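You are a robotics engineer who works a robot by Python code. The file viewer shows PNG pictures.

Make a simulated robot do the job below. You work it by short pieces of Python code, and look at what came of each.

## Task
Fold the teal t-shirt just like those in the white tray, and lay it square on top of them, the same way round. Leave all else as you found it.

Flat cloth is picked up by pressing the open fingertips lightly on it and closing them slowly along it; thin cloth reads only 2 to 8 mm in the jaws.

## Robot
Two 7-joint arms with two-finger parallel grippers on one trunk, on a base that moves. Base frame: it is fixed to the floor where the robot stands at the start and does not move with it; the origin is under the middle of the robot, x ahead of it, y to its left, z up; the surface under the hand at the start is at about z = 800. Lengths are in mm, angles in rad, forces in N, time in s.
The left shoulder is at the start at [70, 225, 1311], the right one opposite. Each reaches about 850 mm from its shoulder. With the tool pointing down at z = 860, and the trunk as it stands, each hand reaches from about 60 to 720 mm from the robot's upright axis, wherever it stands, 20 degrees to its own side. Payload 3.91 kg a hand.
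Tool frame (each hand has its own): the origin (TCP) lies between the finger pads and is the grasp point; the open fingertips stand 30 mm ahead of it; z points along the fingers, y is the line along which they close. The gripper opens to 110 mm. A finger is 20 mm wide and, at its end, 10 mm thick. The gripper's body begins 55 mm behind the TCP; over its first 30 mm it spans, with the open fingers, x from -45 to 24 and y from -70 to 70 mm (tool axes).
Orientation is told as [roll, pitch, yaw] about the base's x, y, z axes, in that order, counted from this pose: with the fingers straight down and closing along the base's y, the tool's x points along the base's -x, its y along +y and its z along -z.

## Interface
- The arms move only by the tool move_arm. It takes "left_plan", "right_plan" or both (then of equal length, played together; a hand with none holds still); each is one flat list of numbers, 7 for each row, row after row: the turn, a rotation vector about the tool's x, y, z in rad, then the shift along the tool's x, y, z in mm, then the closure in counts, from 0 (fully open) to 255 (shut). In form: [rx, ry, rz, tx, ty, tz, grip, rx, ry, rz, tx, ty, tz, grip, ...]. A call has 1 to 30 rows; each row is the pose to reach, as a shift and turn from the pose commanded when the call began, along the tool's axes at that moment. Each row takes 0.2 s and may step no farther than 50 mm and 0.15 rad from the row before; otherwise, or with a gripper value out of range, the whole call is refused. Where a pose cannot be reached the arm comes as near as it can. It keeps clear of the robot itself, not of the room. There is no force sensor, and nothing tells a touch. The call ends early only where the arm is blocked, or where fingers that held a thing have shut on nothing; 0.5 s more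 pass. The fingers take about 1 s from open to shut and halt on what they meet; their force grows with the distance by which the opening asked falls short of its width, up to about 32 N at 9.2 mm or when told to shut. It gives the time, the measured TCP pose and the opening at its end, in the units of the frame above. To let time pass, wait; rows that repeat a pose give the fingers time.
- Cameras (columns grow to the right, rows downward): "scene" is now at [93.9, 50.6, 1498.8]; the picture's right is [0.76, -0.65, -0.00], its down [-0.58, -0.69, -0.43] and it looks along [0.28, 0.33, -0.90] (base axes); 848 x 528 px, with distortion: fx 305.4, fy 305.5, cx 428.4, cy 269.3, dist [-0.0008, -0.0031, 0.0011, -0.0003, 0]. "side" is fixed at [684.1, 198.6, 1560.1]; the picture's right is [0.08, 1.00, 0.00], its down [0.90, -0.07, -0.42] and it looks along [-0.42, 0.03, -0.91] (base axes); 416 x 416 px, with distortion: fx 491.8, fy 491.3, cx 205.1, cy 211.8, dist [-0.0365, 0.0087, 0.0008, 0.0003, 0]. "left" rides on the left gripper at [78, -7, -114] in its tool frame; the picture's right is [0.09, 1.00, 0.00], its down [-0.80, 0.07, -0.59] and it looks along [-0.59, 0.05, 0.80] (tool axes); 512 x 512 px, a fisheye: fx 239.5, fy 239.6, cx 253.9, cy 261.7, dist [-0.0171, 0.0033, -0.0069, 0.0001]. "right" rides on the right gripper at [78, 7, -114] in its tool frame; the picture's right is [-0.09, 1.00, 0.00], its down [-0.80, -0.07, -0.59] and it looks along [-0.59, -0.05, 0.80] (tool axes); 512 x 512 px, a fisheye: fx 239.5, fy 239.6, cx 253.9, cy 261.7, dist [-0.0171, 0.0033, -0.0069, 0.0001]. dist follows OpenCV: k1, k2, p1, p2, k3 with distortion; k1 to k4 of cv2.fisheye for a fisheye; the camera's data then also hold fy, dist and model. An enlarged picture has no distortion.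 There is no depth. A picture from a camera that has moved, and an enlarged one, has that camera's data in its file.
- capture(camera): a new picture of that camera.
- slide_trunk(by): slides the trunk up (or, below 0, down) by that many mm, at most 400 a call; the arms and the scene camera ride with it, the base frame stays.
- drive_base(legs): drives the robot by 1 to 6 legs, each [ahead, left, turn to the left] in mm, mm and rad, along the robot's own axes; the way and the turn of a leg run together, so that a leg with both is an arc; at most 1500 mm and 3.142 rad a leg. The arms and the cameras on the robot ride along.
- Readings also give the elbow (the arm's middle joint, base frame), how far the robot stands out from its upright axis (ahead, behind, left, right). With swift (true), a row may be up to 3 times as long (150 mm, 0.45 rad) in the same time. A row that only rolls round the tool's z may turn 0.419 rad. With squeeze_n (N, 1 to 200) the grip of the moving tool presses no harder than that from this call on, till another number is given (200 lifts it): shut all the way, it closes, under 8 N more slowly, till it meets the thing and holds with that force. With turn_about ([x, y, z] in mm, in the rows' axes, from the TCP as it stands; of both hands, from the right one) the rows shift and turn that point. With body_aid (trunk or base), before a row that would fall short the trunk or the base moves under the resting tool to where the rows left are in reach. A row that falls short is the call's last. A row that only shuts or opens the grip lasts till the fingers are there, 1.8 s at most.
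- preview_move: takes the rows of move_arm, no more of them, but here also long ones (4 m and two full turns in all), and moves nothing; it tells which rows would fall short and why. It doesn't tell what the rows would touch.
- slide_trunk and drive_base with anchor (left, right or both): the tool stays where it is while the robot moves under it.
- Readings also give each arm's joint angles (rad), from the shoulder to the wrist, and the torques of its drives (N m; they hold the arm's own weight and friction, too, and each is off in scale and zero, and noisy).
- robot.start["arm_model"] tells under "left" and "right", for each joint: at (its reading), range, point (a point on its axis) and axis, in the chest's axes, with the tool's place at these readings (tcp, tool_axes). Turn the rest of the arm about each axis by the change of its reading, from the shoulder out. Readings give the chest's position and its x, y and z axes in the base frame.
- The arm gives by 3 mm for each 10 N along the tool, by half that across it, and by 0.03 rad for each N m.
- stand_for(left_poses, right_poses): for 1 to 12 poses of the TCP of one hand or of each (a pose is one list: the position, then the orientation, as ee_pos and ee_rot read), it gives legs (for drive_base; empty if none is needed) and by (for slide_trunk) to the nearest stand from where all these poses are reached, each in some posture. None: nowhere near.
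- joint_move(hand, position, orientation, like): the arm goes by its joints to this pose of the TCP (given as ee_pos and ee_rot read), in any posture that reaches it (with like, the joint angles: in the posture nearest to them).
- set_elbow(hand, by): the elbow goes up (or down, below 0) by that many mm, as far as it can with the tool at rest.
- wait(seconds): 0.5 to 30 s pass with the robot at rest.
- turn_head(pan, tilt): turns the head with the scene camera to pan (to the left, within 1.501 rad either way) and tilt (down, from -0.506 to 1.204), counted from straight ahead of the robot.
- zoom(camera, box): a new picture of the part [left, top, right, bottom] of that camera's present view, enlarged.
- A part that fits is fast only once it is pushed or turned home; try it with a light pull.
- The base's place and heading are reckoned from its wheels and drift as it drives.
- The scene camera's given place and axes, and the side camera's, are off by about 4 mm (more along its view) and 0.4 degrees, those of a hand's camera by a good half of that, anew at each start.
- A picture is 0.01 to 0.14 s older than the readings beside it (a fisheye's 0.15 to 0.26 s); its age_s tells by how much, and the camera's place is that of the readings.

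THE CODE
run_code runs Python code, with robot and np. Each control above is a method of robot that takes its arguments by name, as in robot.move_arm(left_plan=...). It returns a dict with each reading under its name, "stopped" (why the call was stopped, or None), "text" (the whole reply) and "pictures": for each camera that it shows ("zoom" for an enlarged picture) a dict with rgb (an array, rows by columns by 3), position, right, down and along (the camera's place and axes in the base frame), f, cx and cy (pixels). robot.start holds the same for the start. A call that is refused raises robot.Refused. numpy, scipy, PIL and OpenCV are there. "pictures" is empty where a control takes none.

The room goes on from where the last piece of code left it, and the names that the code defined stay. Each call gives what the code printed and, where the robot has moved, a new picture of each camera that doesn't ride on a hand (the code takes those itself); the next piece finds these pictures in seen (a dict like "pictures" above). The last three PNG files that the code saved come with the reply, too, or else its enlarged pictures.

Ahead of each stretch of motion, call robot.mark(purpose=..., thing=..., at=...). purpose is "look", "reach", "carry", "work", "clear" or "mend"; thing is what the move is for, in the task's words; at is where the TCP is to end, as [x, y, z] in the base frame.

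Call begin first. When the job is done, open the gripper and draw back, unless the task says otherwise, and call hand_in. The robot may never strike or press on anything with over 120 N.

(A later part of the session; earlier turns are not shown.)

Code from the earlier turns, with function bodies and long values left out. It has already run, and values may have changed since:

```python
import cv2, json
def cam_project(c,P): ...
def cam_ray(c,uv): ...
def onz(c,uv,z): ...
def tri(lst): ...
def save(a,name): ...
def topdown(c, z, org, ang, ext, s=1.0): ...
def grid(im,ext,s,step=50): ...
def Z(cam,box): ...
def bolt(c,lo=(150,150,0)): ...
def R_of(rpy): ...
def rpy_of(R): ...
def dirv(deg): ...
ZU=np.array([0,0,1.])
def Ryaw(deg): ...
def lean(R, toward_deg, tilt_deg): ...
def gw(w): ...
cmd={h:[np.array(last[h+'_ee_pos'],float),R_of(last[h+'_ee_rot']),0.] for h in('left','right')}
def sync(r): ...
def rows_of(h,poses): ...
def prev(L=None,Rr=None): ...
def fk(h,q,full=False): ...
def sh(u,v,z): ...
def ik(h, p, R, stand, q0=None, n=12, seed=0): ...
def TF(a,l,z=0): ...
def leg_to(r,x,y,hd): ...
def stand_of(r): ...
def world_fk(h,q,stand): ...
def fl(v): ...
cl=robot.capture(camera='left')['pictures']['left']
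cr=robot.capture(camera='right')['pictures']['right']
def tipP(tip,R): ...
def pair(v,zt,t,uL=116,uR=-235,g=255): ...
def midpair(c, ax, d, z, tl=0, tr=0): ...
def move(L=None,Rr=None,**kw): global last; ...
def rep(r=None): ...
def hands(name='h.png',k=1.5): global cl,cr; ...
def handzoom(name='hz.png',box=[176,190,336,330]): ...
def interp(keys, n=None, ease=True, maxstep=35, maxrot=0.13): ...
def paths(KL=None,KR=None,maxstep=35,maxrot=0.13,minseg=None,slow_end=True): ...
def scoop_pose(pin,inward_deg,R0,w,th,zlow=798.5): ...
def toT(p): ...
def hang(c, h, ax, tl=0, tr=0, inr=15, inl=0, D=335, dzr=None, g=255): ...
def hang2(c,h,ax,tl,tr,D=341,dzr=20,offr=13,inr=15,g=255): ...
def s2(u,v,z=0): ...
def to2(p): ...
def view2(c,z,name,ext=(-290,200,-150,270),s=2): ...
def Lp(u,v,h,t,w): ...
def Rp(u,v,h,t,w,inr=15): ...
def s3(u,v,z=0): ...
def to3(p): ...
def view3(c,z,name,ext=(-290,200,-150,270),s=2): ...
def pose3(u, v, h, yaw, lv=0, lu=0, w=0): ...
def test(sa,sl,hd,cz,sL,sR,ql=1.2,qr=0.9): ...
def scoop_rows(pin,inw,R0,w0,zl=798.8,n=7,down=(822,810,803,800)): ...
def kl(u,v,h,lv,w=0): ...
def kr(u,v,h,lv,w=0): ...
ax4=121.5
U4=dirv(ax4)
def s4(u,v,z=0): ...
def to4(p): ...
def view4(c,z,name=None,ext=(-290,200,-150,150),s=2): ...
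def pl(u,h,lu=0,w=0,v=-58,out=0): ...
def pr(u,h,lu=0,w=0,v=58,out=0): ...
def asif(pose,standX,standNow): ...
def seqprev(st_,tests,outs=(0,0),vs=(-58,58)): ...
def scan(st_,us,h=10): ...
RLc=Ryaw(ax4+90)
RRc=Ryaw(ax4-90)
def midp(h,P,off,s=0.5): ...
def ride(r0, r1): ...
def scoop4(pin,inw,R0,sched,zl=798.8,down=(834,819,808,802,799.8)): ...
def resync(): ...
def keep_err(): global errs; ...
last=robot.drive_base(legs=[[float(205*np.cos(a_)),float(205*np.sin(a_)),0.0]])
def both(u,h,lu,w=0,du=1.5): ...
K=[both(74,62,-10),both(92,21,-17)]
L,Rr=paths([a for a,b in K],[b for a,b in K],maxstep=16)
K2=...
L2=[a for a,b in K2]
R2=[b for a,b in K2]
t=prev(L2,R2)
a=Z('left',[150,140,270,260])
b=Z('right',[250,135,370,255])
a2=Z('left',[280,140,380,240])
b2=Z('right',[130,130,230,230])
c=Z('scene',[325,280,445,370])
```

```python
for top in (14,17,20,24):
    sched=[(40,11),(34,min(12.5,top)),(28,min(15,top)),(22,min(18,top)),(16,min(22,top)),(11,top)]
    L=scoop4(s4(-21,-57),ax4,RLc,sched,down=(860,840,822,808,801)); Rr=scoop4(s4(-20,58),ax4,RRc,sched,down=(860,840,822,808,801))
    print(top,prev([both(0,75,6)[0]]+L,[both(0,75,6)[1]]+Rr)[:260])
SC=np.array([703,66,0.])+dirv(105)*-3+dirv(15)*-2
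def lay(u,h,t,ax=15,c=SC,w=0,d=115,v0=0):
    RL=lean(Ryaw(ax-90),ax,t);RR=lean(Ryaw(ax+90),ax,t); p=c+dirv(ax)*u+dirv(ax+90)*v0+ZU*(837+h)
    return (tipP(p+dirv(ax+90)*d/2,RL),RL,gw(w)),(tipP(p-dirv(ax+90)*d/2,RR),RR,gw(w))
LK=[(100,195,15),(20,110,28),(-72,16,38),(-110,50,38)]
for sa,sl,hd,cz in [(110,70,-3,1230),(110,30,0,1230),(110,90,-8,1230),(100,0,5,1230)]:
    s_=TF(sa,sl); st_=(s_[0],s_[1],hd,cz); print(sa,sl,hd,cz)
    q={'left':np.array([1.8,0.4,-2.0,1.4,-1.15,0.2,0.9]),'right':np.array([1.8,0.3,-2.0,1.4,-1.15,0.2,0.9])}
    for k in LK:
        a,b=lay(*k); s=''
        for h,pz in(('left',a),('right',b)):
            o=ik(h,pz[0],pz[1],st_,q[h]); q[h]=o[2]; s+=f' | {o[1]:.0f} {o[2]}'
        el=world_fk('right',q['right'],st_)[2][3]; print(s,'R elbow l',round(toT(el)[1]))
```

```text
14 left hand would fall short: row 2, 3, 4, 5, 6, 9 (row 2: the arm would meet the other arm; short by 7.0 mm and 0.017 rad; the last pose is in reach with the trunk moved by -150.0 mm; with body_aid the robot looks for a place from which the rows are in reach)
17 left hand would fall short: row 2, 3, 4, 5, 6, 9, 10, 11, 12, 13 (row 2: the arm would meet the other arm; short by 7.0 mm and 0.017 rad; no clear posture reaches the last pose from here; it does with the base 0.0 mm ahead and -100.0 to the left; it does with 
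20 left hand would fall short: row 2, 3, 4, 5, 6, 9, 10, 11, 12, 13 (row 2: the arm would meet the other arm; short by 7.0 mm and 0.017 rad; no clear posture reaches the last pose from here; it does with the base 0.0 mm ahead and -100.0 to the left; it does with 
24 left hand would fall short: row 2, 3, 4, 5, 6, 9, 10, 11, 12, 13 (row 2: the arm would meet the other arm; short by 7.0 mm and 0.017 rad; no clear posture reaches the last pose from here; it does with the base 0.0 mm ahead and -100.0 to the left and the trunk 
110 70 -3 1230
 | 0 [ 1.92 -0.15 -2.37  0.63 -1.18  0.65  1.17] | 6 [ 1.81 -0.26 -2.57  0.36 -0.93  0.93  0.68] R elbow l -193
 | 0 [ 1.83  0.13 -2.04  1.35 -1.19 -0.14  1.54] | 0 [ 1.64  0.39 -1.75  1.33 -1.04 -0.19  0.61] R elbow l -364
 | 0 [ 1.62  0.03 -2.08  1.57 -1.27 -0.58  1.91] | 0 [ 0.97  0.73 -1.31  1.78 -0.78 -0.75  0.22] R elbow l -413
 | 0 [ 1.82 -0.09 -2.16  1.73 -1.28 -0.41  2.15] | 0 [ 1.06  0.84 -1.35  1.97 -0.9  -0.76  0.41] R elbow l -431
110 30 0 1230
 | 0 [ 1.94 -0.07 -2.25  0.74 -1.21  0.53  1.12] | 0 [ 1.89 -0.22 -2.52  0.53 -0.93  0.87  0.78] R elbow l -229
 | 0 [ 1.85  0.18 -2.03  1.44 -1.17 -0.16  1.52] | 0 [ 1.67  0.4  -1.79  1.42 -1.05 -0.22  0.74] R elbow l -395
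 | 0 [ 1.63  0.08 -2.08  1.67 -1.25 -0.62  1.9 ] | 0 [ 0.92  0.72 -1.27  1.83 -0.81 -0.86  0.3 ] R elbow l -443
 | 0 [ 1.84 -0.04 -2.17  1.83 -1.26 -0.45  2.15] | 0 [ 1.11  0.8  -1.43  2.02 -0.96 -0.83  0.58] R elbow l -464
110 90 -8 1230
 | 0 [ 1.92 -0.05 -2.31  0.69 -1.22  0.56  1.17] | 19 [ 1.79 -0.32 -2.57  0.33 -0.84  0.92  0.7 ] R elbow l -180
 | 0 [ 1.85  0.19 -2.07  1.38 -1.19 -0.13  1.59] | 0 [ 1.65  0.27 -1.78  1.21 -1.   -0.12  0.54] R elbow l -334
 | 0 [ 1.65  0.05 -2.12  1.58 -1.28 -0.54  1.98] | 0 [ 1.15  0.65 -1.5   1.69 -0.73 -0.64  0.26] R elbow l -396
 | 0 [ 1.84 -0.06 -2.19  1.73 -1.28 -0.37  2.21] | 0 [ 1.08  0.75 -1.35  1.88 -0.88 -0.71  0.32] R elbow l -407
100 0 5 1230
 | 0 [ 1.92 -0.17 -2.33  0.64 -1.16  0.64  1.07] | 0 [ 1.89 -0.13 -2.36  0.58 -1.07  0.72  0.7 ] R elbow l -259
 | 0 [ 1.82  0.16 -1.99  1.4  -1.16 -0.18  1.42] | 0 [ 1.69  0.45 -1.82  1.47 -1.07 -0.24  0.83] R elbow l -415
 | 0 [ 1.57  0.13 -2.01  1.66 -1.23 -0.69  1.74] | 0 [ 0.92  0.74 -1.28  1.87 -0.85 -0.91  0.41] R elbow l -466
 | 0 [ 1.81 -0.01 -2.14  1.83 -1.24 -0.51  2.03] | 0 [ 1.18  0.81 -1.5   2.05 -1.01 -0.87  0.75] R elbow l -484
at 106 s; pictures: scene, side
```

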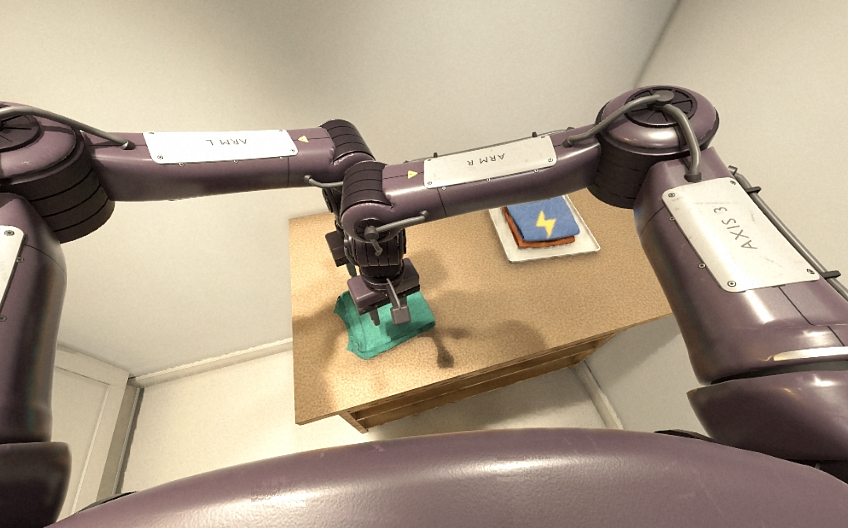

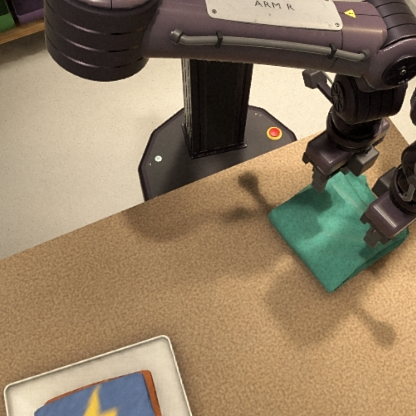

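```python
keep_err()
hd=last['robot x, y, heading'][2]; a_=np.radians(ax4+180)-hd
robot.mark(purpose='reach',thing='teal t-shirt',at=fl(s4(-30,-57,835)))
last=robot.drive_base(legs=[[float(105*np.cos(a_)),float(105*np.sin(a_)),0.0]]); print(last['stopped'],last['robot x, y, heading'])
errs={'left':np.array([-0.2,0,-0.8]),'right':np.array([0.5,0.3,0.5])}
resync(); stand=stand_of(last); rep(); hands()
for h in cmd: print(h,to4(cmd[h][0]+30*cmd[h][1][:,2]))
zz=Z('scene',[250,240,490,420]); save(zz['rgb'],'z.png')
e=(-120,180,-130,130)
a=view4(cl,812,None,e,2); b=view4(cr,812,None,e,2);c=view4(zz,812,None,e,2); save(np.hstack([a,b,c]),'a1.png')
```

```text
None [-4.5, 219.0, 0.17]
t 107.8 stopped None
left [482.2 391.1 911.9] err [-0.2  0.  -0.8] rot [-0.037, 0.0, -2.592] w 42.0 
   q [1.735, 0.323, -1.986, 1.491, -1.257, 0.178, -0.028] tq [17.32, 0.72, 8.62, -1.65, -0.19, -0.12, -0.06]
right [386.6 328.8 914.1] err [0.5 0.3 0.5] rot [0.038, 0.002, 0.548] w 42.2 
   q [1.665, 0.127, -1.838, 1.681, -1.271, 0.077, 2.745] tq [15.24, 1.18, 8.75, 0.07, 0.03, 0.05, 0.13]
left [-56.24 -59.53 882.72]
right [-59.27  55.35 883.62]
at 108 s; pictures: scene, side, h.png, z.png, a1.png
```

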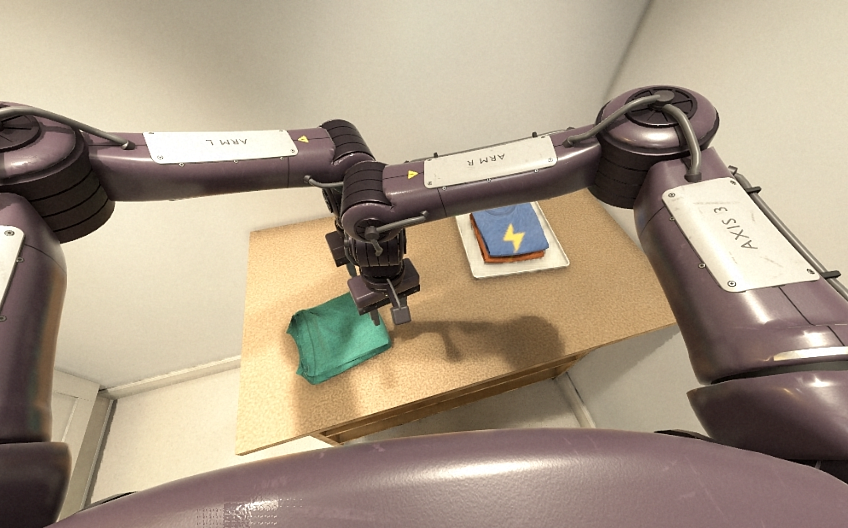

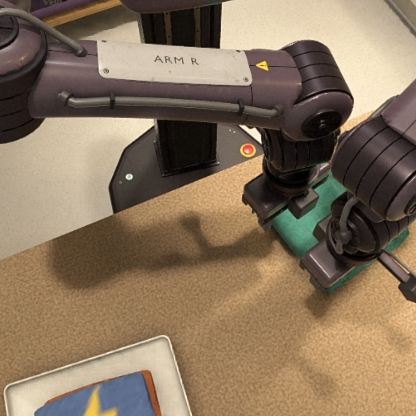

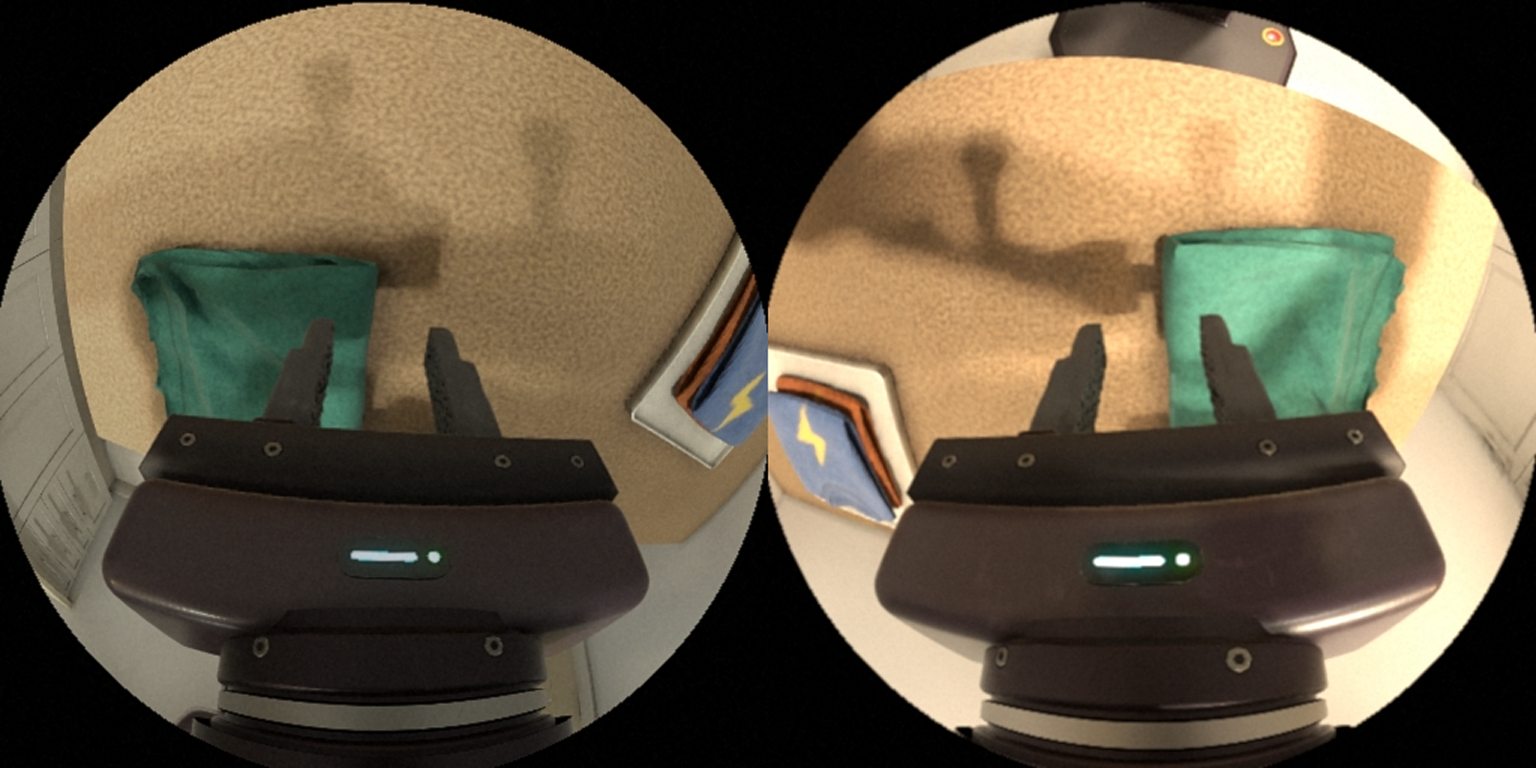

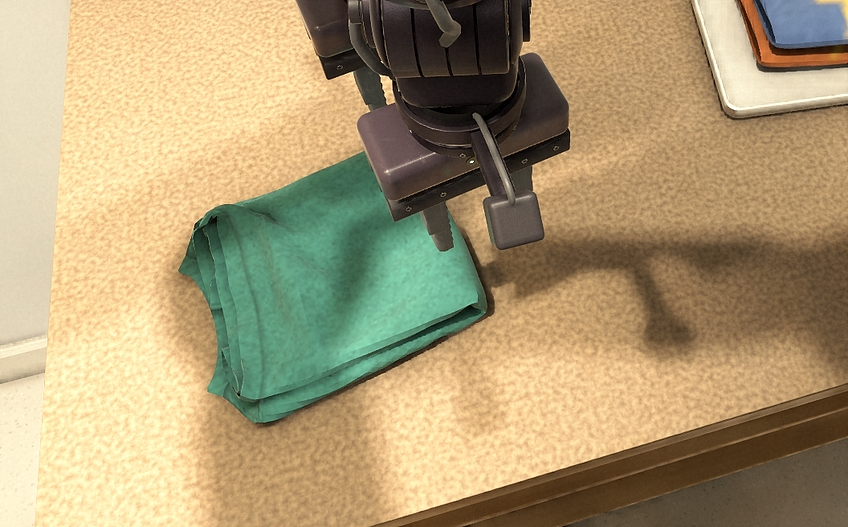

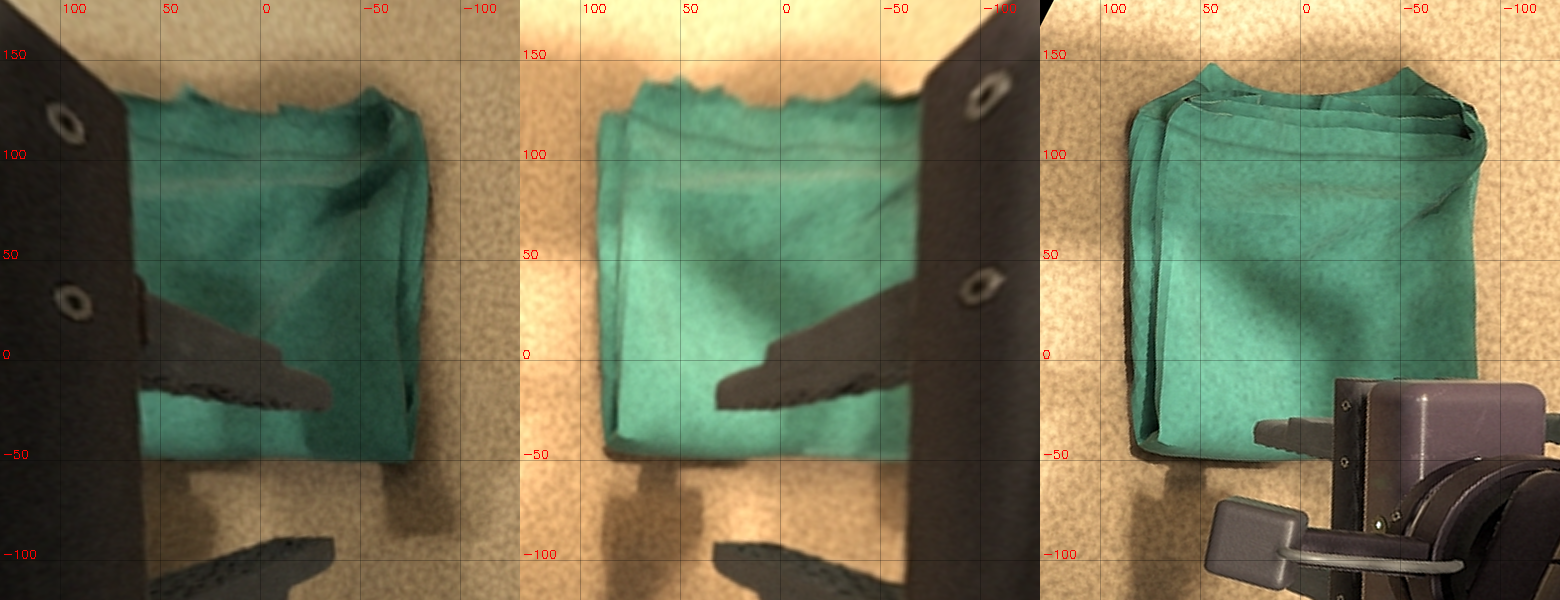

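```python
sched=[(38,12.5),(33,14),(28,16),(23,18.5),(18,22),(13,26)]
dn=(868,850,832,818,808,802)
def sc(pin,R0):
    P=scoop4(pin,ax4,R0,sched,down=dn)
    P[0]=scoop_pose(pin-U4*10,ax4,R0,40,6,dn[0]); P[1]=scoop_pose(pin-U4*4,ax4,R0,38,10,dn[1])
    p,R,g=P[-1]; P[-1]=(p+U4*1.5,R,g)
    return P
L=sc(s4(-23,-55),RLc); Rr=sc(s4(-22,60),RRc)
t=prev(L,Rr); print(t)
if t.startswith('every'):
    robot.mark(purpose='reach',thing='teal t-shirt',at=fl(L[-1][0]))
    move(L,Rr); rep(); hands(); a,b=handzoom()
```

```text
every row is in reach
t 110.8 stopped None
left [471.6 399.4 833.1] err [ 2.39 -4.56  2.29] rot [-0.422, 0.0, -2.594] w 8.4 
   q [1.527, -0.07, -2.161, 0.979, -1.473, 0.227, -0.162] tq [14.47, -0.22, 4.11, -2.51, -0.92, -0.07, -0.18]
right [373.4 343.9 834.5] err [ 2.77 -0.83  3.69] rot [0.457, -0.007, 0.546] w 7.8 
   q [1.396, 0.339, -1.873, 1.646, -0.859, 0.084, 2.47] tq [11.05, -0.36, 5.4, 3.51, 0.29, 0.61, 0.07]
at 111 s; pictures: scene, side, h.png, hz.png
```

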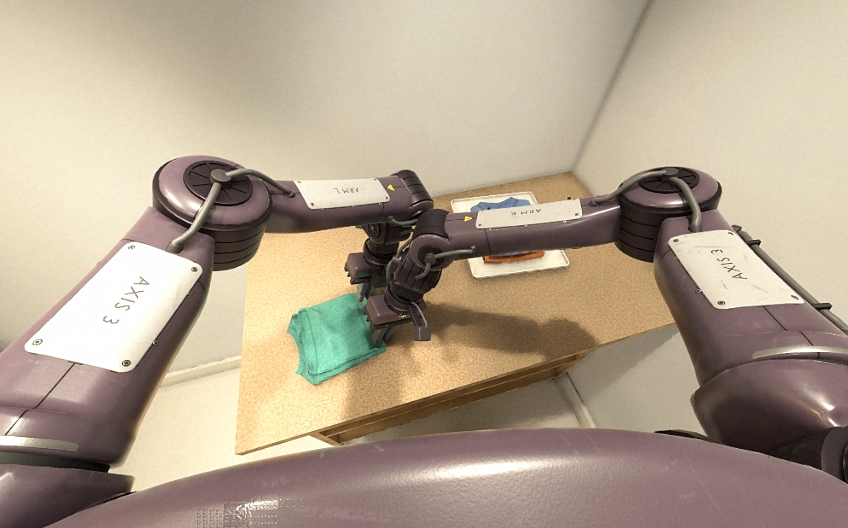

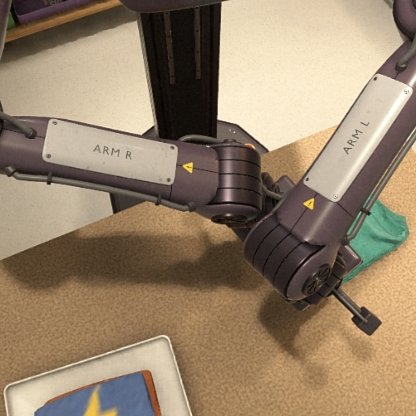

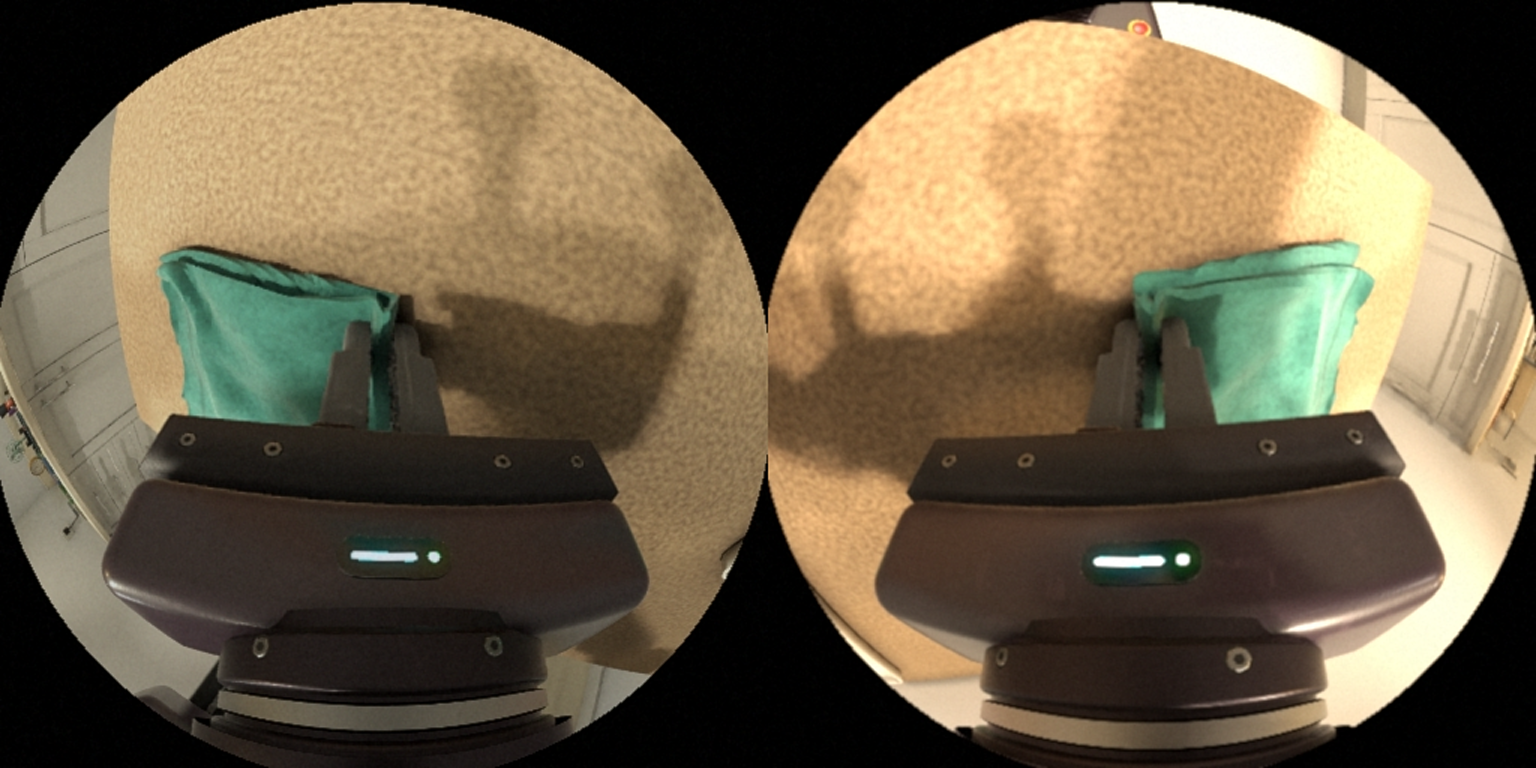

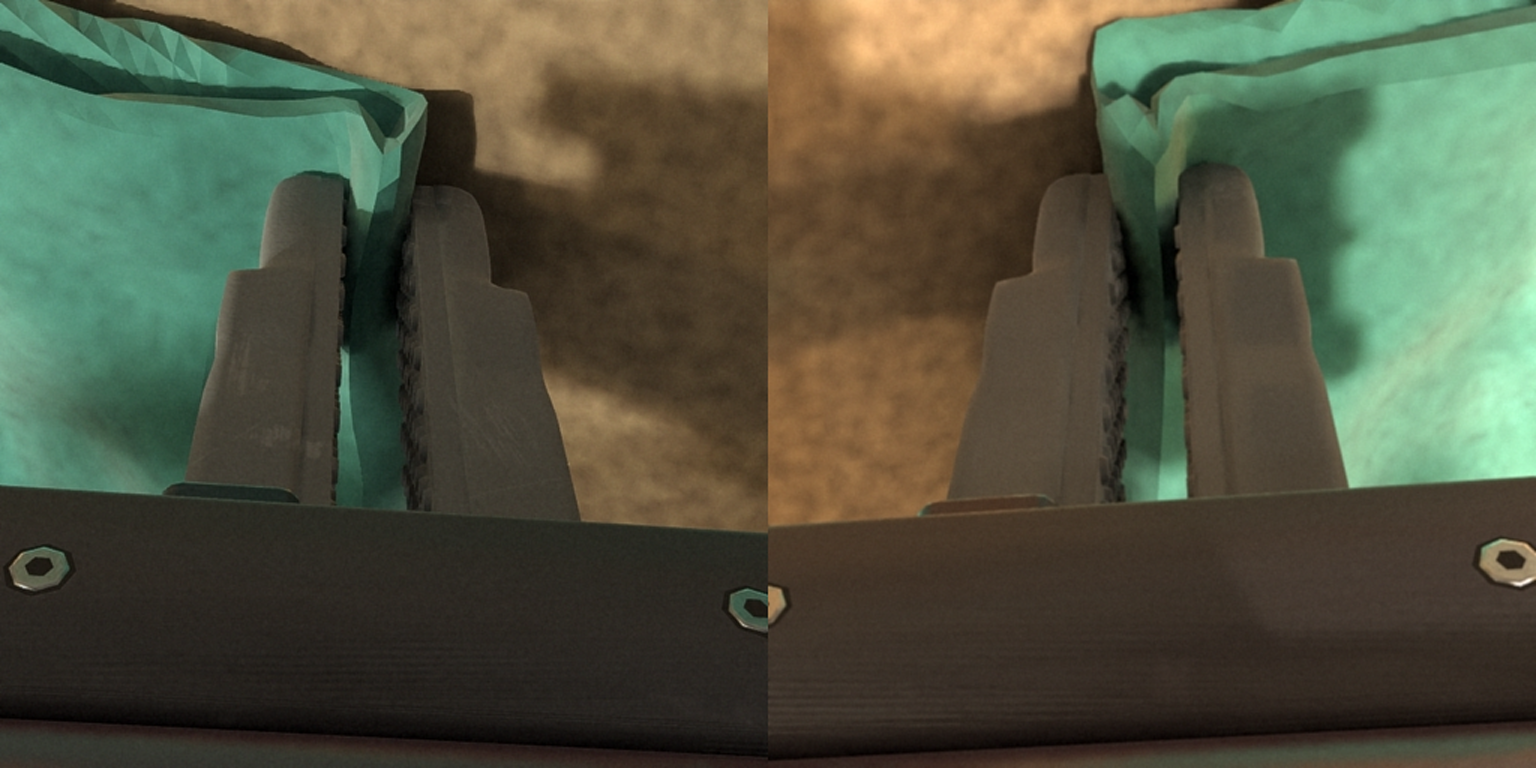

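```python
LK=[(95,205,25),(15,110,30),(-72,16,35),(-100,45,30)]
for sa,sl,hd,cz in [(110,90,-5,1230),(80,70,-5,1230),(110,120,-10,1230),(90,90,-10,1230),(110,90,-5,1310),(90,90,-10,1310)]:
    s_=TF(sa,sl); st_=(s_[0],s_[1],hd,cz); print(sa,sl,hd,cz)
    q={'left':np.array([1.8,0.4,-2.0,1.4,-1.15,0.2,0.9]),'right':np.array([1.8,0.3,-2.0,1.4,-1.15,0.2,0.9])}
    for k in LK:
        a,b=lay(*k); s=''
        for h,pz in(('left',a),('right',b)):
            o=ik(h,pz[0],pz[1],st_,q[h]); q[h]=o[2]; s+=f' | {o[1]:.0f} {o[2]}'
        el=world_fk('right',q['right'],st_)[2][3]; print(s,'R elbow l',round(toT(el)[1]))
    KK=[both(-15,60,15),both(5,150,5)]
    m=lay(95,205,10,ax=15-35); KK+=[(asif(m[0],st_,stand),asif(m[1],st_,stand))]
    KK+=[tuple(asif(x,st_,stand) for x in lay(*k)) for k in LK]
    print('   ',prev([a for a,b in KK],[b for a,b in KK])[:300])
```

```text
110 90 -5 1230
 | 0 [ 1.94  0.01 -2.1   0.89 -1.24  0.21  1.25] | 0 [ 1.83 -0.05 -2.01  0.61 -1.08  0.36  0.45] R elbow l -237
 | 0 [ 1.83  0.11 -2.05  1.35 -1.2  -0.17  1.59] | 0 [ 1.59  0.42 -1.7   1.34 -1.02 -0.23  0.53] R elbow l -356
 | 0 [ 1.62  0.03 -2.06  1.52 -1.26 -0.51  1.88] | 0 [ 1.03  0.69 -1.32  1.7  -0.86 -0.68  0.24] R elbow l -392
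 | 0 [ 1.79  0.   -2.11  1.63 -1.23 -0.29  1.98] | 0 [ 1.37  0.72 -1.62  1.8  -0.99 -0.51  0.57] R elbow l -407
    left hand would fall short: row 3, 4 (row 3: the arm would meet the other arm; short by 86.0 mm and 0.297 rad; the last pose is in reach with the trunk moved by -200.0 mm; with body_aid the robot looks for a place from which the rows are in reach)
right hand would fall short: row 3 (row 3: joint 3 a
80 70 -5 1230
 | 0 [ 1.9   0.04 -2.09  0.8  -1.24  0.2   1.14] | 0 [ 1.84 -0.25 -2.5   0.44 -0.77  0.76  0.79] R elbow l -204
 | 0 [ 1.8   0.19 -2.02  1.32 -1.19 -0.2   1.49] | 0 [ 1.64  0.28 -1.78  1.19 -0.98 -0.15  0.56] R elbow l -344
 | 0 [ 1.59  0.15 -2.02  1.52 -1.23 -0.56  1.76] | 0 [ 1.05  0.57 -1.31  1.59 -0.88 -0.69  0.23] R elbow l -393
 | 0 [ 1.77  0.11 -2.1   1.64 -1.21 -0.33  1.88] | 0 [ 1.39  0.59 -1.64  1.69 -0.99 -0.49  0.59] R elbow l -408
    left hand would fall short: row 3, 4 (row 3: the arm would meet the other arm; short by 86.0 mm and 0.279 rad; the last pose is in reach with the trunk moved by -150.0 mm; with body_aid the robot looks for a place from which the rows are in reach)
right hand would fall short: row 3, 4 (row 3: the ar
110 120 -10 1230
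 | 0 [ 1.94  0.05 -2.13  0.88 -1.25  0.21  1.28] | 0 [ 1.84 -0.24 -2.45  0.46 -0.78  0.75  0.69] R elbow l -178
 | 0 [ 1.84  0.14 -2.07  1.33 -1.21 -0.16  1.63] | 0 [ 1.63  0.3  -1.78  1.2  -0.95 -0.12  0.47] R elbow l -316
 | 0 [ 1.63  0.04 -2.08  1.48 -1.27 -0.47  1.92] | 0 [ 1.15  0.62 -1.45  1.59 -0.82 -0.56  0.21] R elbow l -363
 | 0 [ 1.79  0.02 -2.13  1.6  -1.23 -0.26  2.02] | 0 [ 1.36  0.64 -1.59  1.69 -0.97 -0.45  0.45] R elbow l -374
    left hand would fall short: row 3, 4 (row 3: the arm would meet the other arm; short by 61.0 mm and 0.227 rad; the last pose is in reach with the trunk moved by -200.0 mm; with body_aid the robot looks for a place from which the rows are in reach)
right hand would fall short: row 3, 4 (row 3: the ar
90 90 -10 1230
 | 0 [ 1.95  0.14 -2.12  0.94 -1.24  0.18  1.24] | 4 [ 1.76 -0.36 -2.57  0.28 -0.73  0.85  0.77] R elbow l -177
 | 0 [ 1.84  0.25 -2.06  1.39 -1.2  -0.19  1.58] | 0 [ 1.61  0.19 -1.75  1.11 -0.97 -0.13  0.48] R elbow l -321
 | 0 [ 1.64  0.16 -2.08  1.56 -1.24 -0.51  1.88] | 0 [ 1.19  0.51 -1.49  1.53 -0.83 -0.58  0.27] R elbow l -378
 | 0 [ 1.8   0.13 -2.14  1.68 -1.21 -0.31  1.98] | 0 [ 1.38  0.53 -1.62  1.63 -0.98 -0.46  0.51] R elbow l -388
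    left hand would fall short: row 3, 4 (row 3: the arm would meet the other arm; short by 61.0 mm and 0.244 rad; the last pose is in reach with the trunk moved by -100.0 mm; with body_aid the robot looks for a place from which the rows are in reach)
right hand would fall short: row 3, 4 (row 3: the ar
110 90 -5 1310
 | 0 [ 1.73  0.05 -1.95  0.86 -1.22 -0.04  1.2 ] | 0 [ 1.63 -0.02 -1.82  0.57 -1.06  0.12  0.32] R elbow l -246
 | 0 [ 1.54  0.15 -1.87  1.23 -1.2  -0.45  1.44] | 0 [ 1.29  0.41 -1.48  1.24 -0.95 -0.43  0.29] R elbow l -349
 | 0 [ 1.05  0.18 -1.55  1.32 -1.19 -1.07  1.32] | 0 [ 0.7   0.61 -1.12  1.55 -0.61 -0.74 -0.17] R elbow l -358
 | 0 [ 1.42  0.07 -1.95  1.45 -1.27 -0.61  1.77] | 0 [ 0.89  0.68 -1.26  1.66 -0.87 -0.7   0.17] R elbow l -383
    left hand would fall short: row 3, 4 (row 3: the arm would meet the other arm; short by 77.0 mm and 0.279 rad; the last pose is in reach with the trunk moved by 200.0 mm; with body_aid the robot looks for a place from which the rows are in reach)
right hand would fall short: row 3 (row 3: joint 3 at
90 90 -10 1310
 | 0 [ 1.74  0.18 -1.97  0.92 -1.21 -0.05  1.2 ] | 4 [ 1.61 -0.36 -2.57  0.24 -0.67  0.74  0.77] R elbow l -177
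 | 0 [ 1.55  0.28 -1.88  1.28 -1.19 -0.45  1.43] | 0 [ 1.51  0.15 -1.88  1.03 -0.8  -0.13  0.47] R elbow l -310
 | 0 [ 1.08  0.3  -1.58  1.37 -1.19 -1.02  1.37] | 0 [ 0.88  0.46 -1.3   1.38 -0.62 -0.66 -0.11] R elbow l -347
 | 0 [ 1.45  0.19 -1.97  1.5  -1.24 -0.6   1.78] | 0 [ 0.93  0.49 -1.25  1.49 -0.88 -0.69  0.07] R elbow l -359
    left hand would fall short: row 3 (row 3: the arm would meet the other arm; short by 56.0 mm and 0.227 rad; the last pose is in reach with the trunk moved by -200.0 mm; with body_aid the robot looks for a place from which the rows are in reach)
right hand would fall short: row 3, 4 (row 3: the arm w
at 111 s; pictures: scene, side
```

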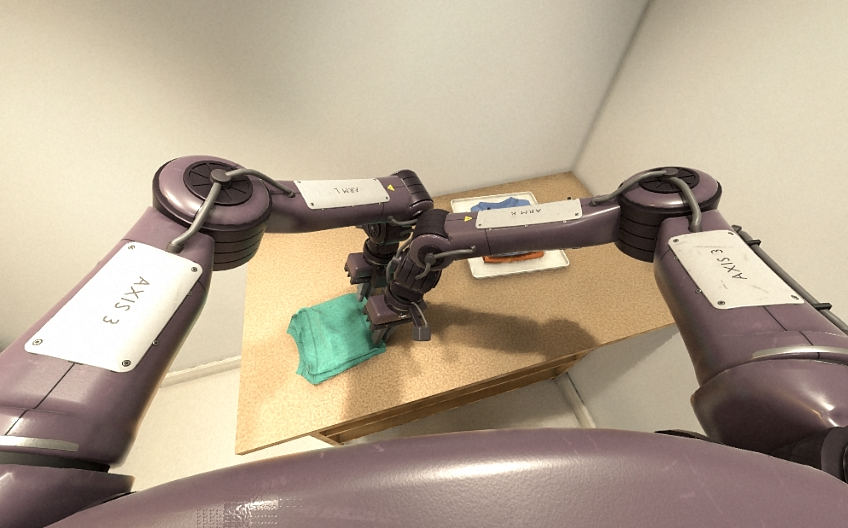

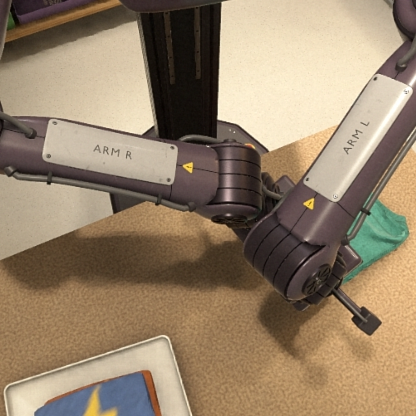

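```python
def duo(c,z,face,t,w=0,d=115):
    RL=lean(Ryaw(face-90),face,t);RR=lean(Ryaw(face+90),face,t); p=np.array([c[0],c[1],z])
    return (tipP(p+dirv(face+90)*d/2,RL),RL,gw(w)),(tipP(p-dirv(face+90)*d/2,RR),RR,gw(w))
f0=ax4-180
s_=TF(110,110); stS=(s_[0],s_[1],-7.0,stand[3])
dh=stand[2]-stS[2]
cC=asif((SC+dirv(15)*-60,np.eye(3),0),stS,stand)[0]   # carry place, relative to the robot
print(toT(cC),toT(s4(-25,2.5)))
c1=s4(-25,2.5)
K=[duo(s4(-20,2.5),835,f0,-22),duo(s4(5,2.5),910,f0,-12),duo(s4(15,2.5),990,f0,-3),duo(s4(10,2.5)*.8+cC*.2,1035,f0+20,2),duo(c1*.4+cC*.6,1048,f0+55,8),duo(cC,1050,15+dh,14)]
L,Rr=paths([a for a,b in K],[b for a,b in K],maxstep=22,maxrot=0.11)
print(len(L),prev(L[:30],Rr[:30]))
KK=K+[tuple(asif(x,stS,stand) for x in lay(*k)) for k in [(30,210,20)]+LK]
print(prev([a for a,b in KK],[b for a,b in KK]))
```

```text
[642.16  81.93] [519.45 222.76]
26 every row is in reach
left hand would fall short: row 8 (row 8: the arm would meet the other arm; short by 21.0 mm and 0.035 rad; the last pose is in reach with the trunk moved by -200.0 mm; with body_aid the robot looks for a place from which the rows are in reach)
at 111 s; pictures: scene, side
```

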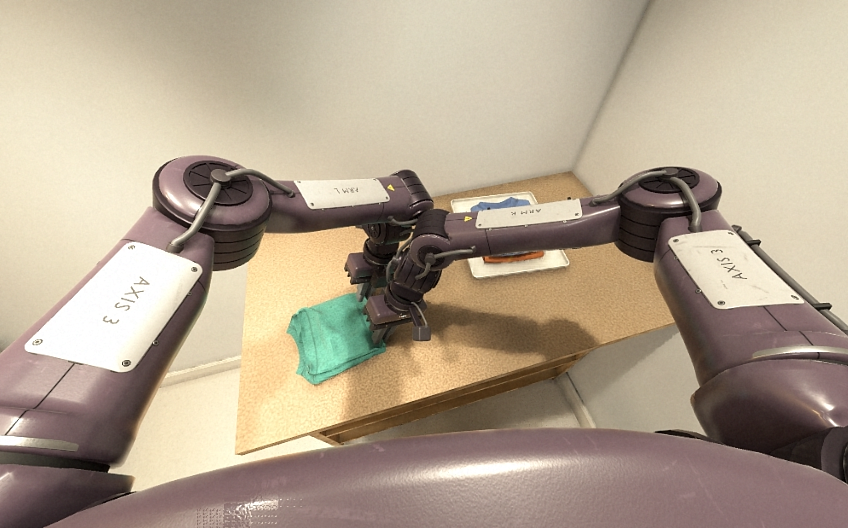

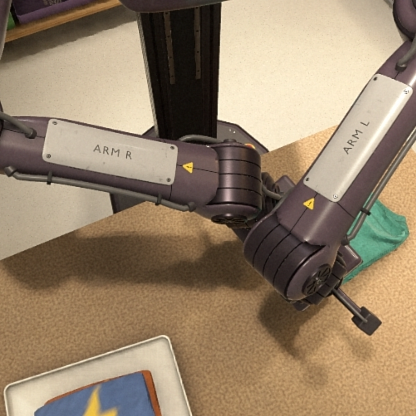

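```python
for sa,sl,hd_,t0_,u0 in [(110,110,-7,32,95),(110,110,-7,32,110),(110,90,-4,32,110),(125,100,-5,32,110),(125,100,-5,28,110),(120,80,-2,32,110)]:
    s_=TF(sa,sl); st_=(s_[0],s_[1],hd_,stand[3])
    LK2=[(30,215,24),(u0,205,t0_),(15,110,33),(-72,16,35),(-100,45,30)]
    KK=K+[tuple(asif(x,st_,stand) for x in lay(*k)) for k in LK2]
    print((sa,sl,hd_,t0_,u0),prev([a for a,b in KK],[b for a,b in KK])[:200])
```

```text
(110, 110, -7, 32, 95) every row is in reach
(110, 110, -7, 32, 110) every row is in reach
(110, 90, -4, 32, 110) every row is in reach
(125, 100, -5, 32, 110) every row is in reach
(125, 100, -5, 28, 110) every row is in reach
(120, 80, -2, 32, 110) every row is in reach
at 111 s; pictures: scene, side
```

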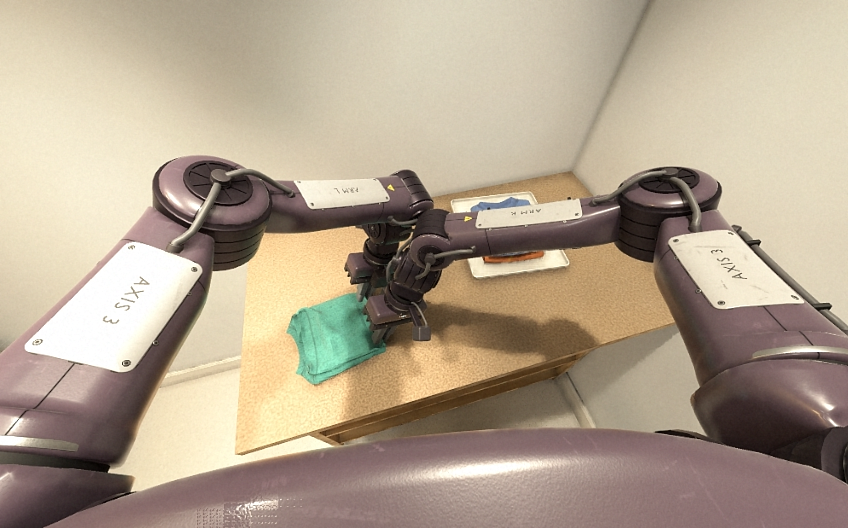

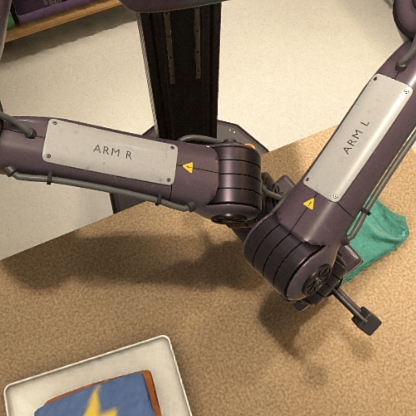

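```python
s_=TF(115,105); stS=(s_[0],s_[1],-6.0,stand[3]); dh=stand[2]-stS[2]
cC=asif((SC+dirv(15)*-60,np.eye(3),0),stS,stand)[0]
K=[duo(s4(-20,2.5),835,f0,-22),duo(s4(5,2.5),910,f0,-12),duo(s4(15,2.5),990,f0,-3),duo(s4(10,2.5)*.8+cC*.2,1035,f0+20,2),duo(c1*.4+cC*.6,1050,f0+55,10),duo(cC,1055,15+dh,20)]
L,Rr=paths([a for a,b in K],[b for a,b in K],maxstep=21,maxrot=0.105)
t=prev(L,Rr); print(len(L),t)
if t.startswith('every') and len(L)<=30:
    robot.mark(purpose='carry',thing='teal t-shirt',at=fl(lay(-72,16,35)[0][0]))
    move(L,Rr); rep(); print(last['stands out'],last['right_elbow']); hands()
    zz=Z('scene',[370,150,570,340]); save(zz['rgb'],'z.png')
```

```text
27 every row is in reach
t 117.4 stopped None
left [ 528.2  336.1 1086.1] err [-3.79  5.3   2.91] rot [0.351, -0.031, -1.035] w 6.7 
   q [2.176, 0.136, -2.007, 1.559, -1.271, 0.248, 1.751] tq [15.67, 3.68, 7.04, -4.69, -0.57, -0.36, -0.13]
right [ 590.1  232.7 1084.7] err [-0.67  0.74  1.51] rot [-0.351, 0.0, 2.101] w 6.7 
   q [2.243, 0.384, -2.204, 1.611, -0.937, 0.335, 0.897] tq [16.67, 1.7, 6.54, -4.74, 0.07, -0.48, 0.05]
[630.0, 260.0, 320.0, 400.0] [342.0, -47.0, 1399.0]
at 118 s; pictures: scene, side, h.png, z.png
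```

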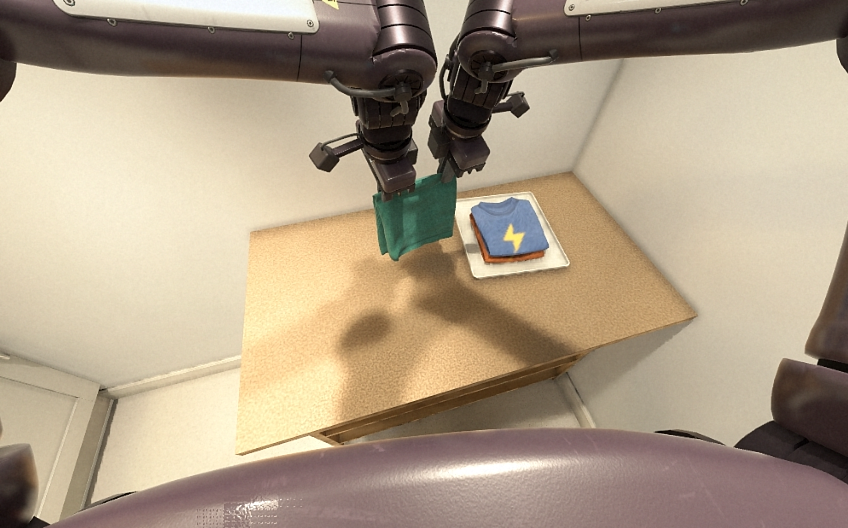

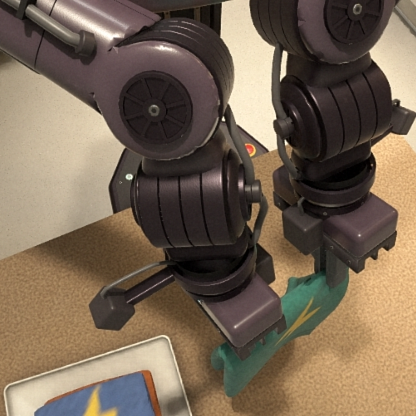

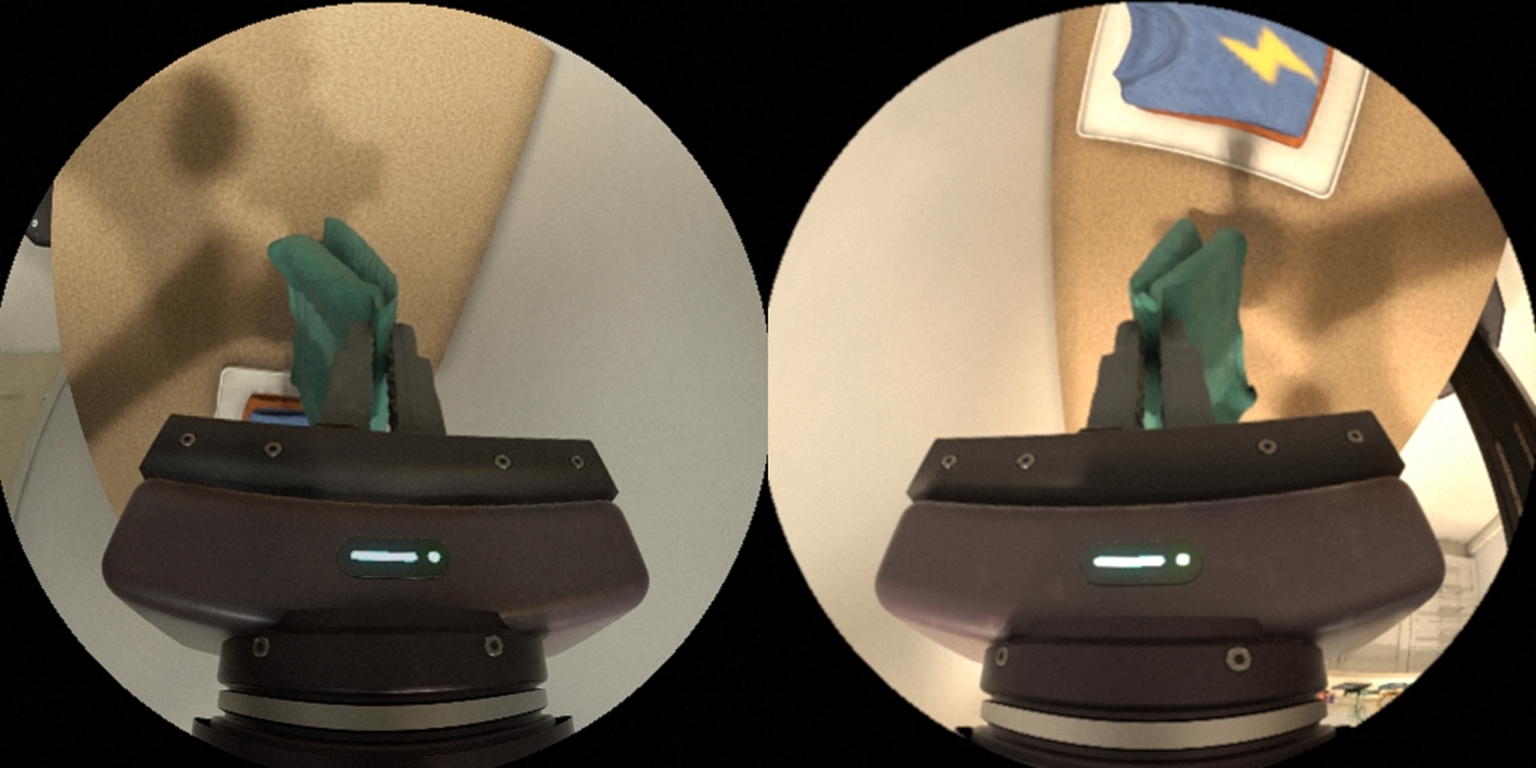

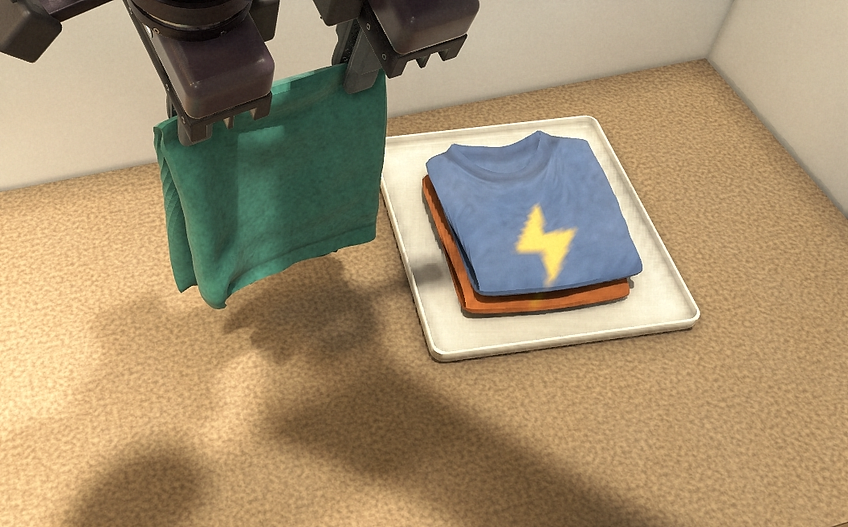

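```python
leg=leg_to(last,stS[0],stS[1],stS[2]); print(leg)
last=robot.drive_base(legs=[leg]); print(last['stopped'],last['robot x, y, heading'],last['stands out'],toT(np.array(last['right_elbow'])))
errs={'left':np.array([-0.2,0,-0.3]),'right':np.array([-0.4,0.8,1.0])}
resync(); stand=stand_of(last); rep(); hands()
zz=Z('scene',[340,140,540,330]); save(zz['rgb'],'z.png')
a=Z('left',[150,110,330,290]); b=Z('right',[180,110,360,290]); save(cv2.resize(np.hstack([a['rgb'],b['rgb']]),None,fx=1.5,fy=1.5,interpolation=cv2.INTER_CUBIC),'z1.png')
```

```text
[74.532404802777, -84.05949079681766, -0.2747197551196598]
None [71.0, 143.3, -0.101] [630.0, 260.0, 320.0, 400.0] [ 242.84 -313.37]
t 119.8 stopped None
left [ 616.2  106.6 1085.9] err [-0.2  0.  -0.3] rot [0.351, -0.03, -1.302] w 6.7 
   q [2.176, 0.134, -2.007, 1.559, -1.272, 0.248, 1.752] tq [15.87, 3.66, 7.55, -4.54, -0.61, -0.4, -0.12]
right [ 648.2   -9.3 1084.1] err [-0.4  0.8  1. ] rot [-0.351, 0.0, 1.834] w 6.7 
   q [2.243, 0.386, -2.204, 1.613, -0.937, 0.333, 0.897] tq [16.94, 2.24, 6.6, -4.62, -0.01, -0.6, 0.13]
at 121 s; pictures: scene, side, h.png, z.png, z1.png
```

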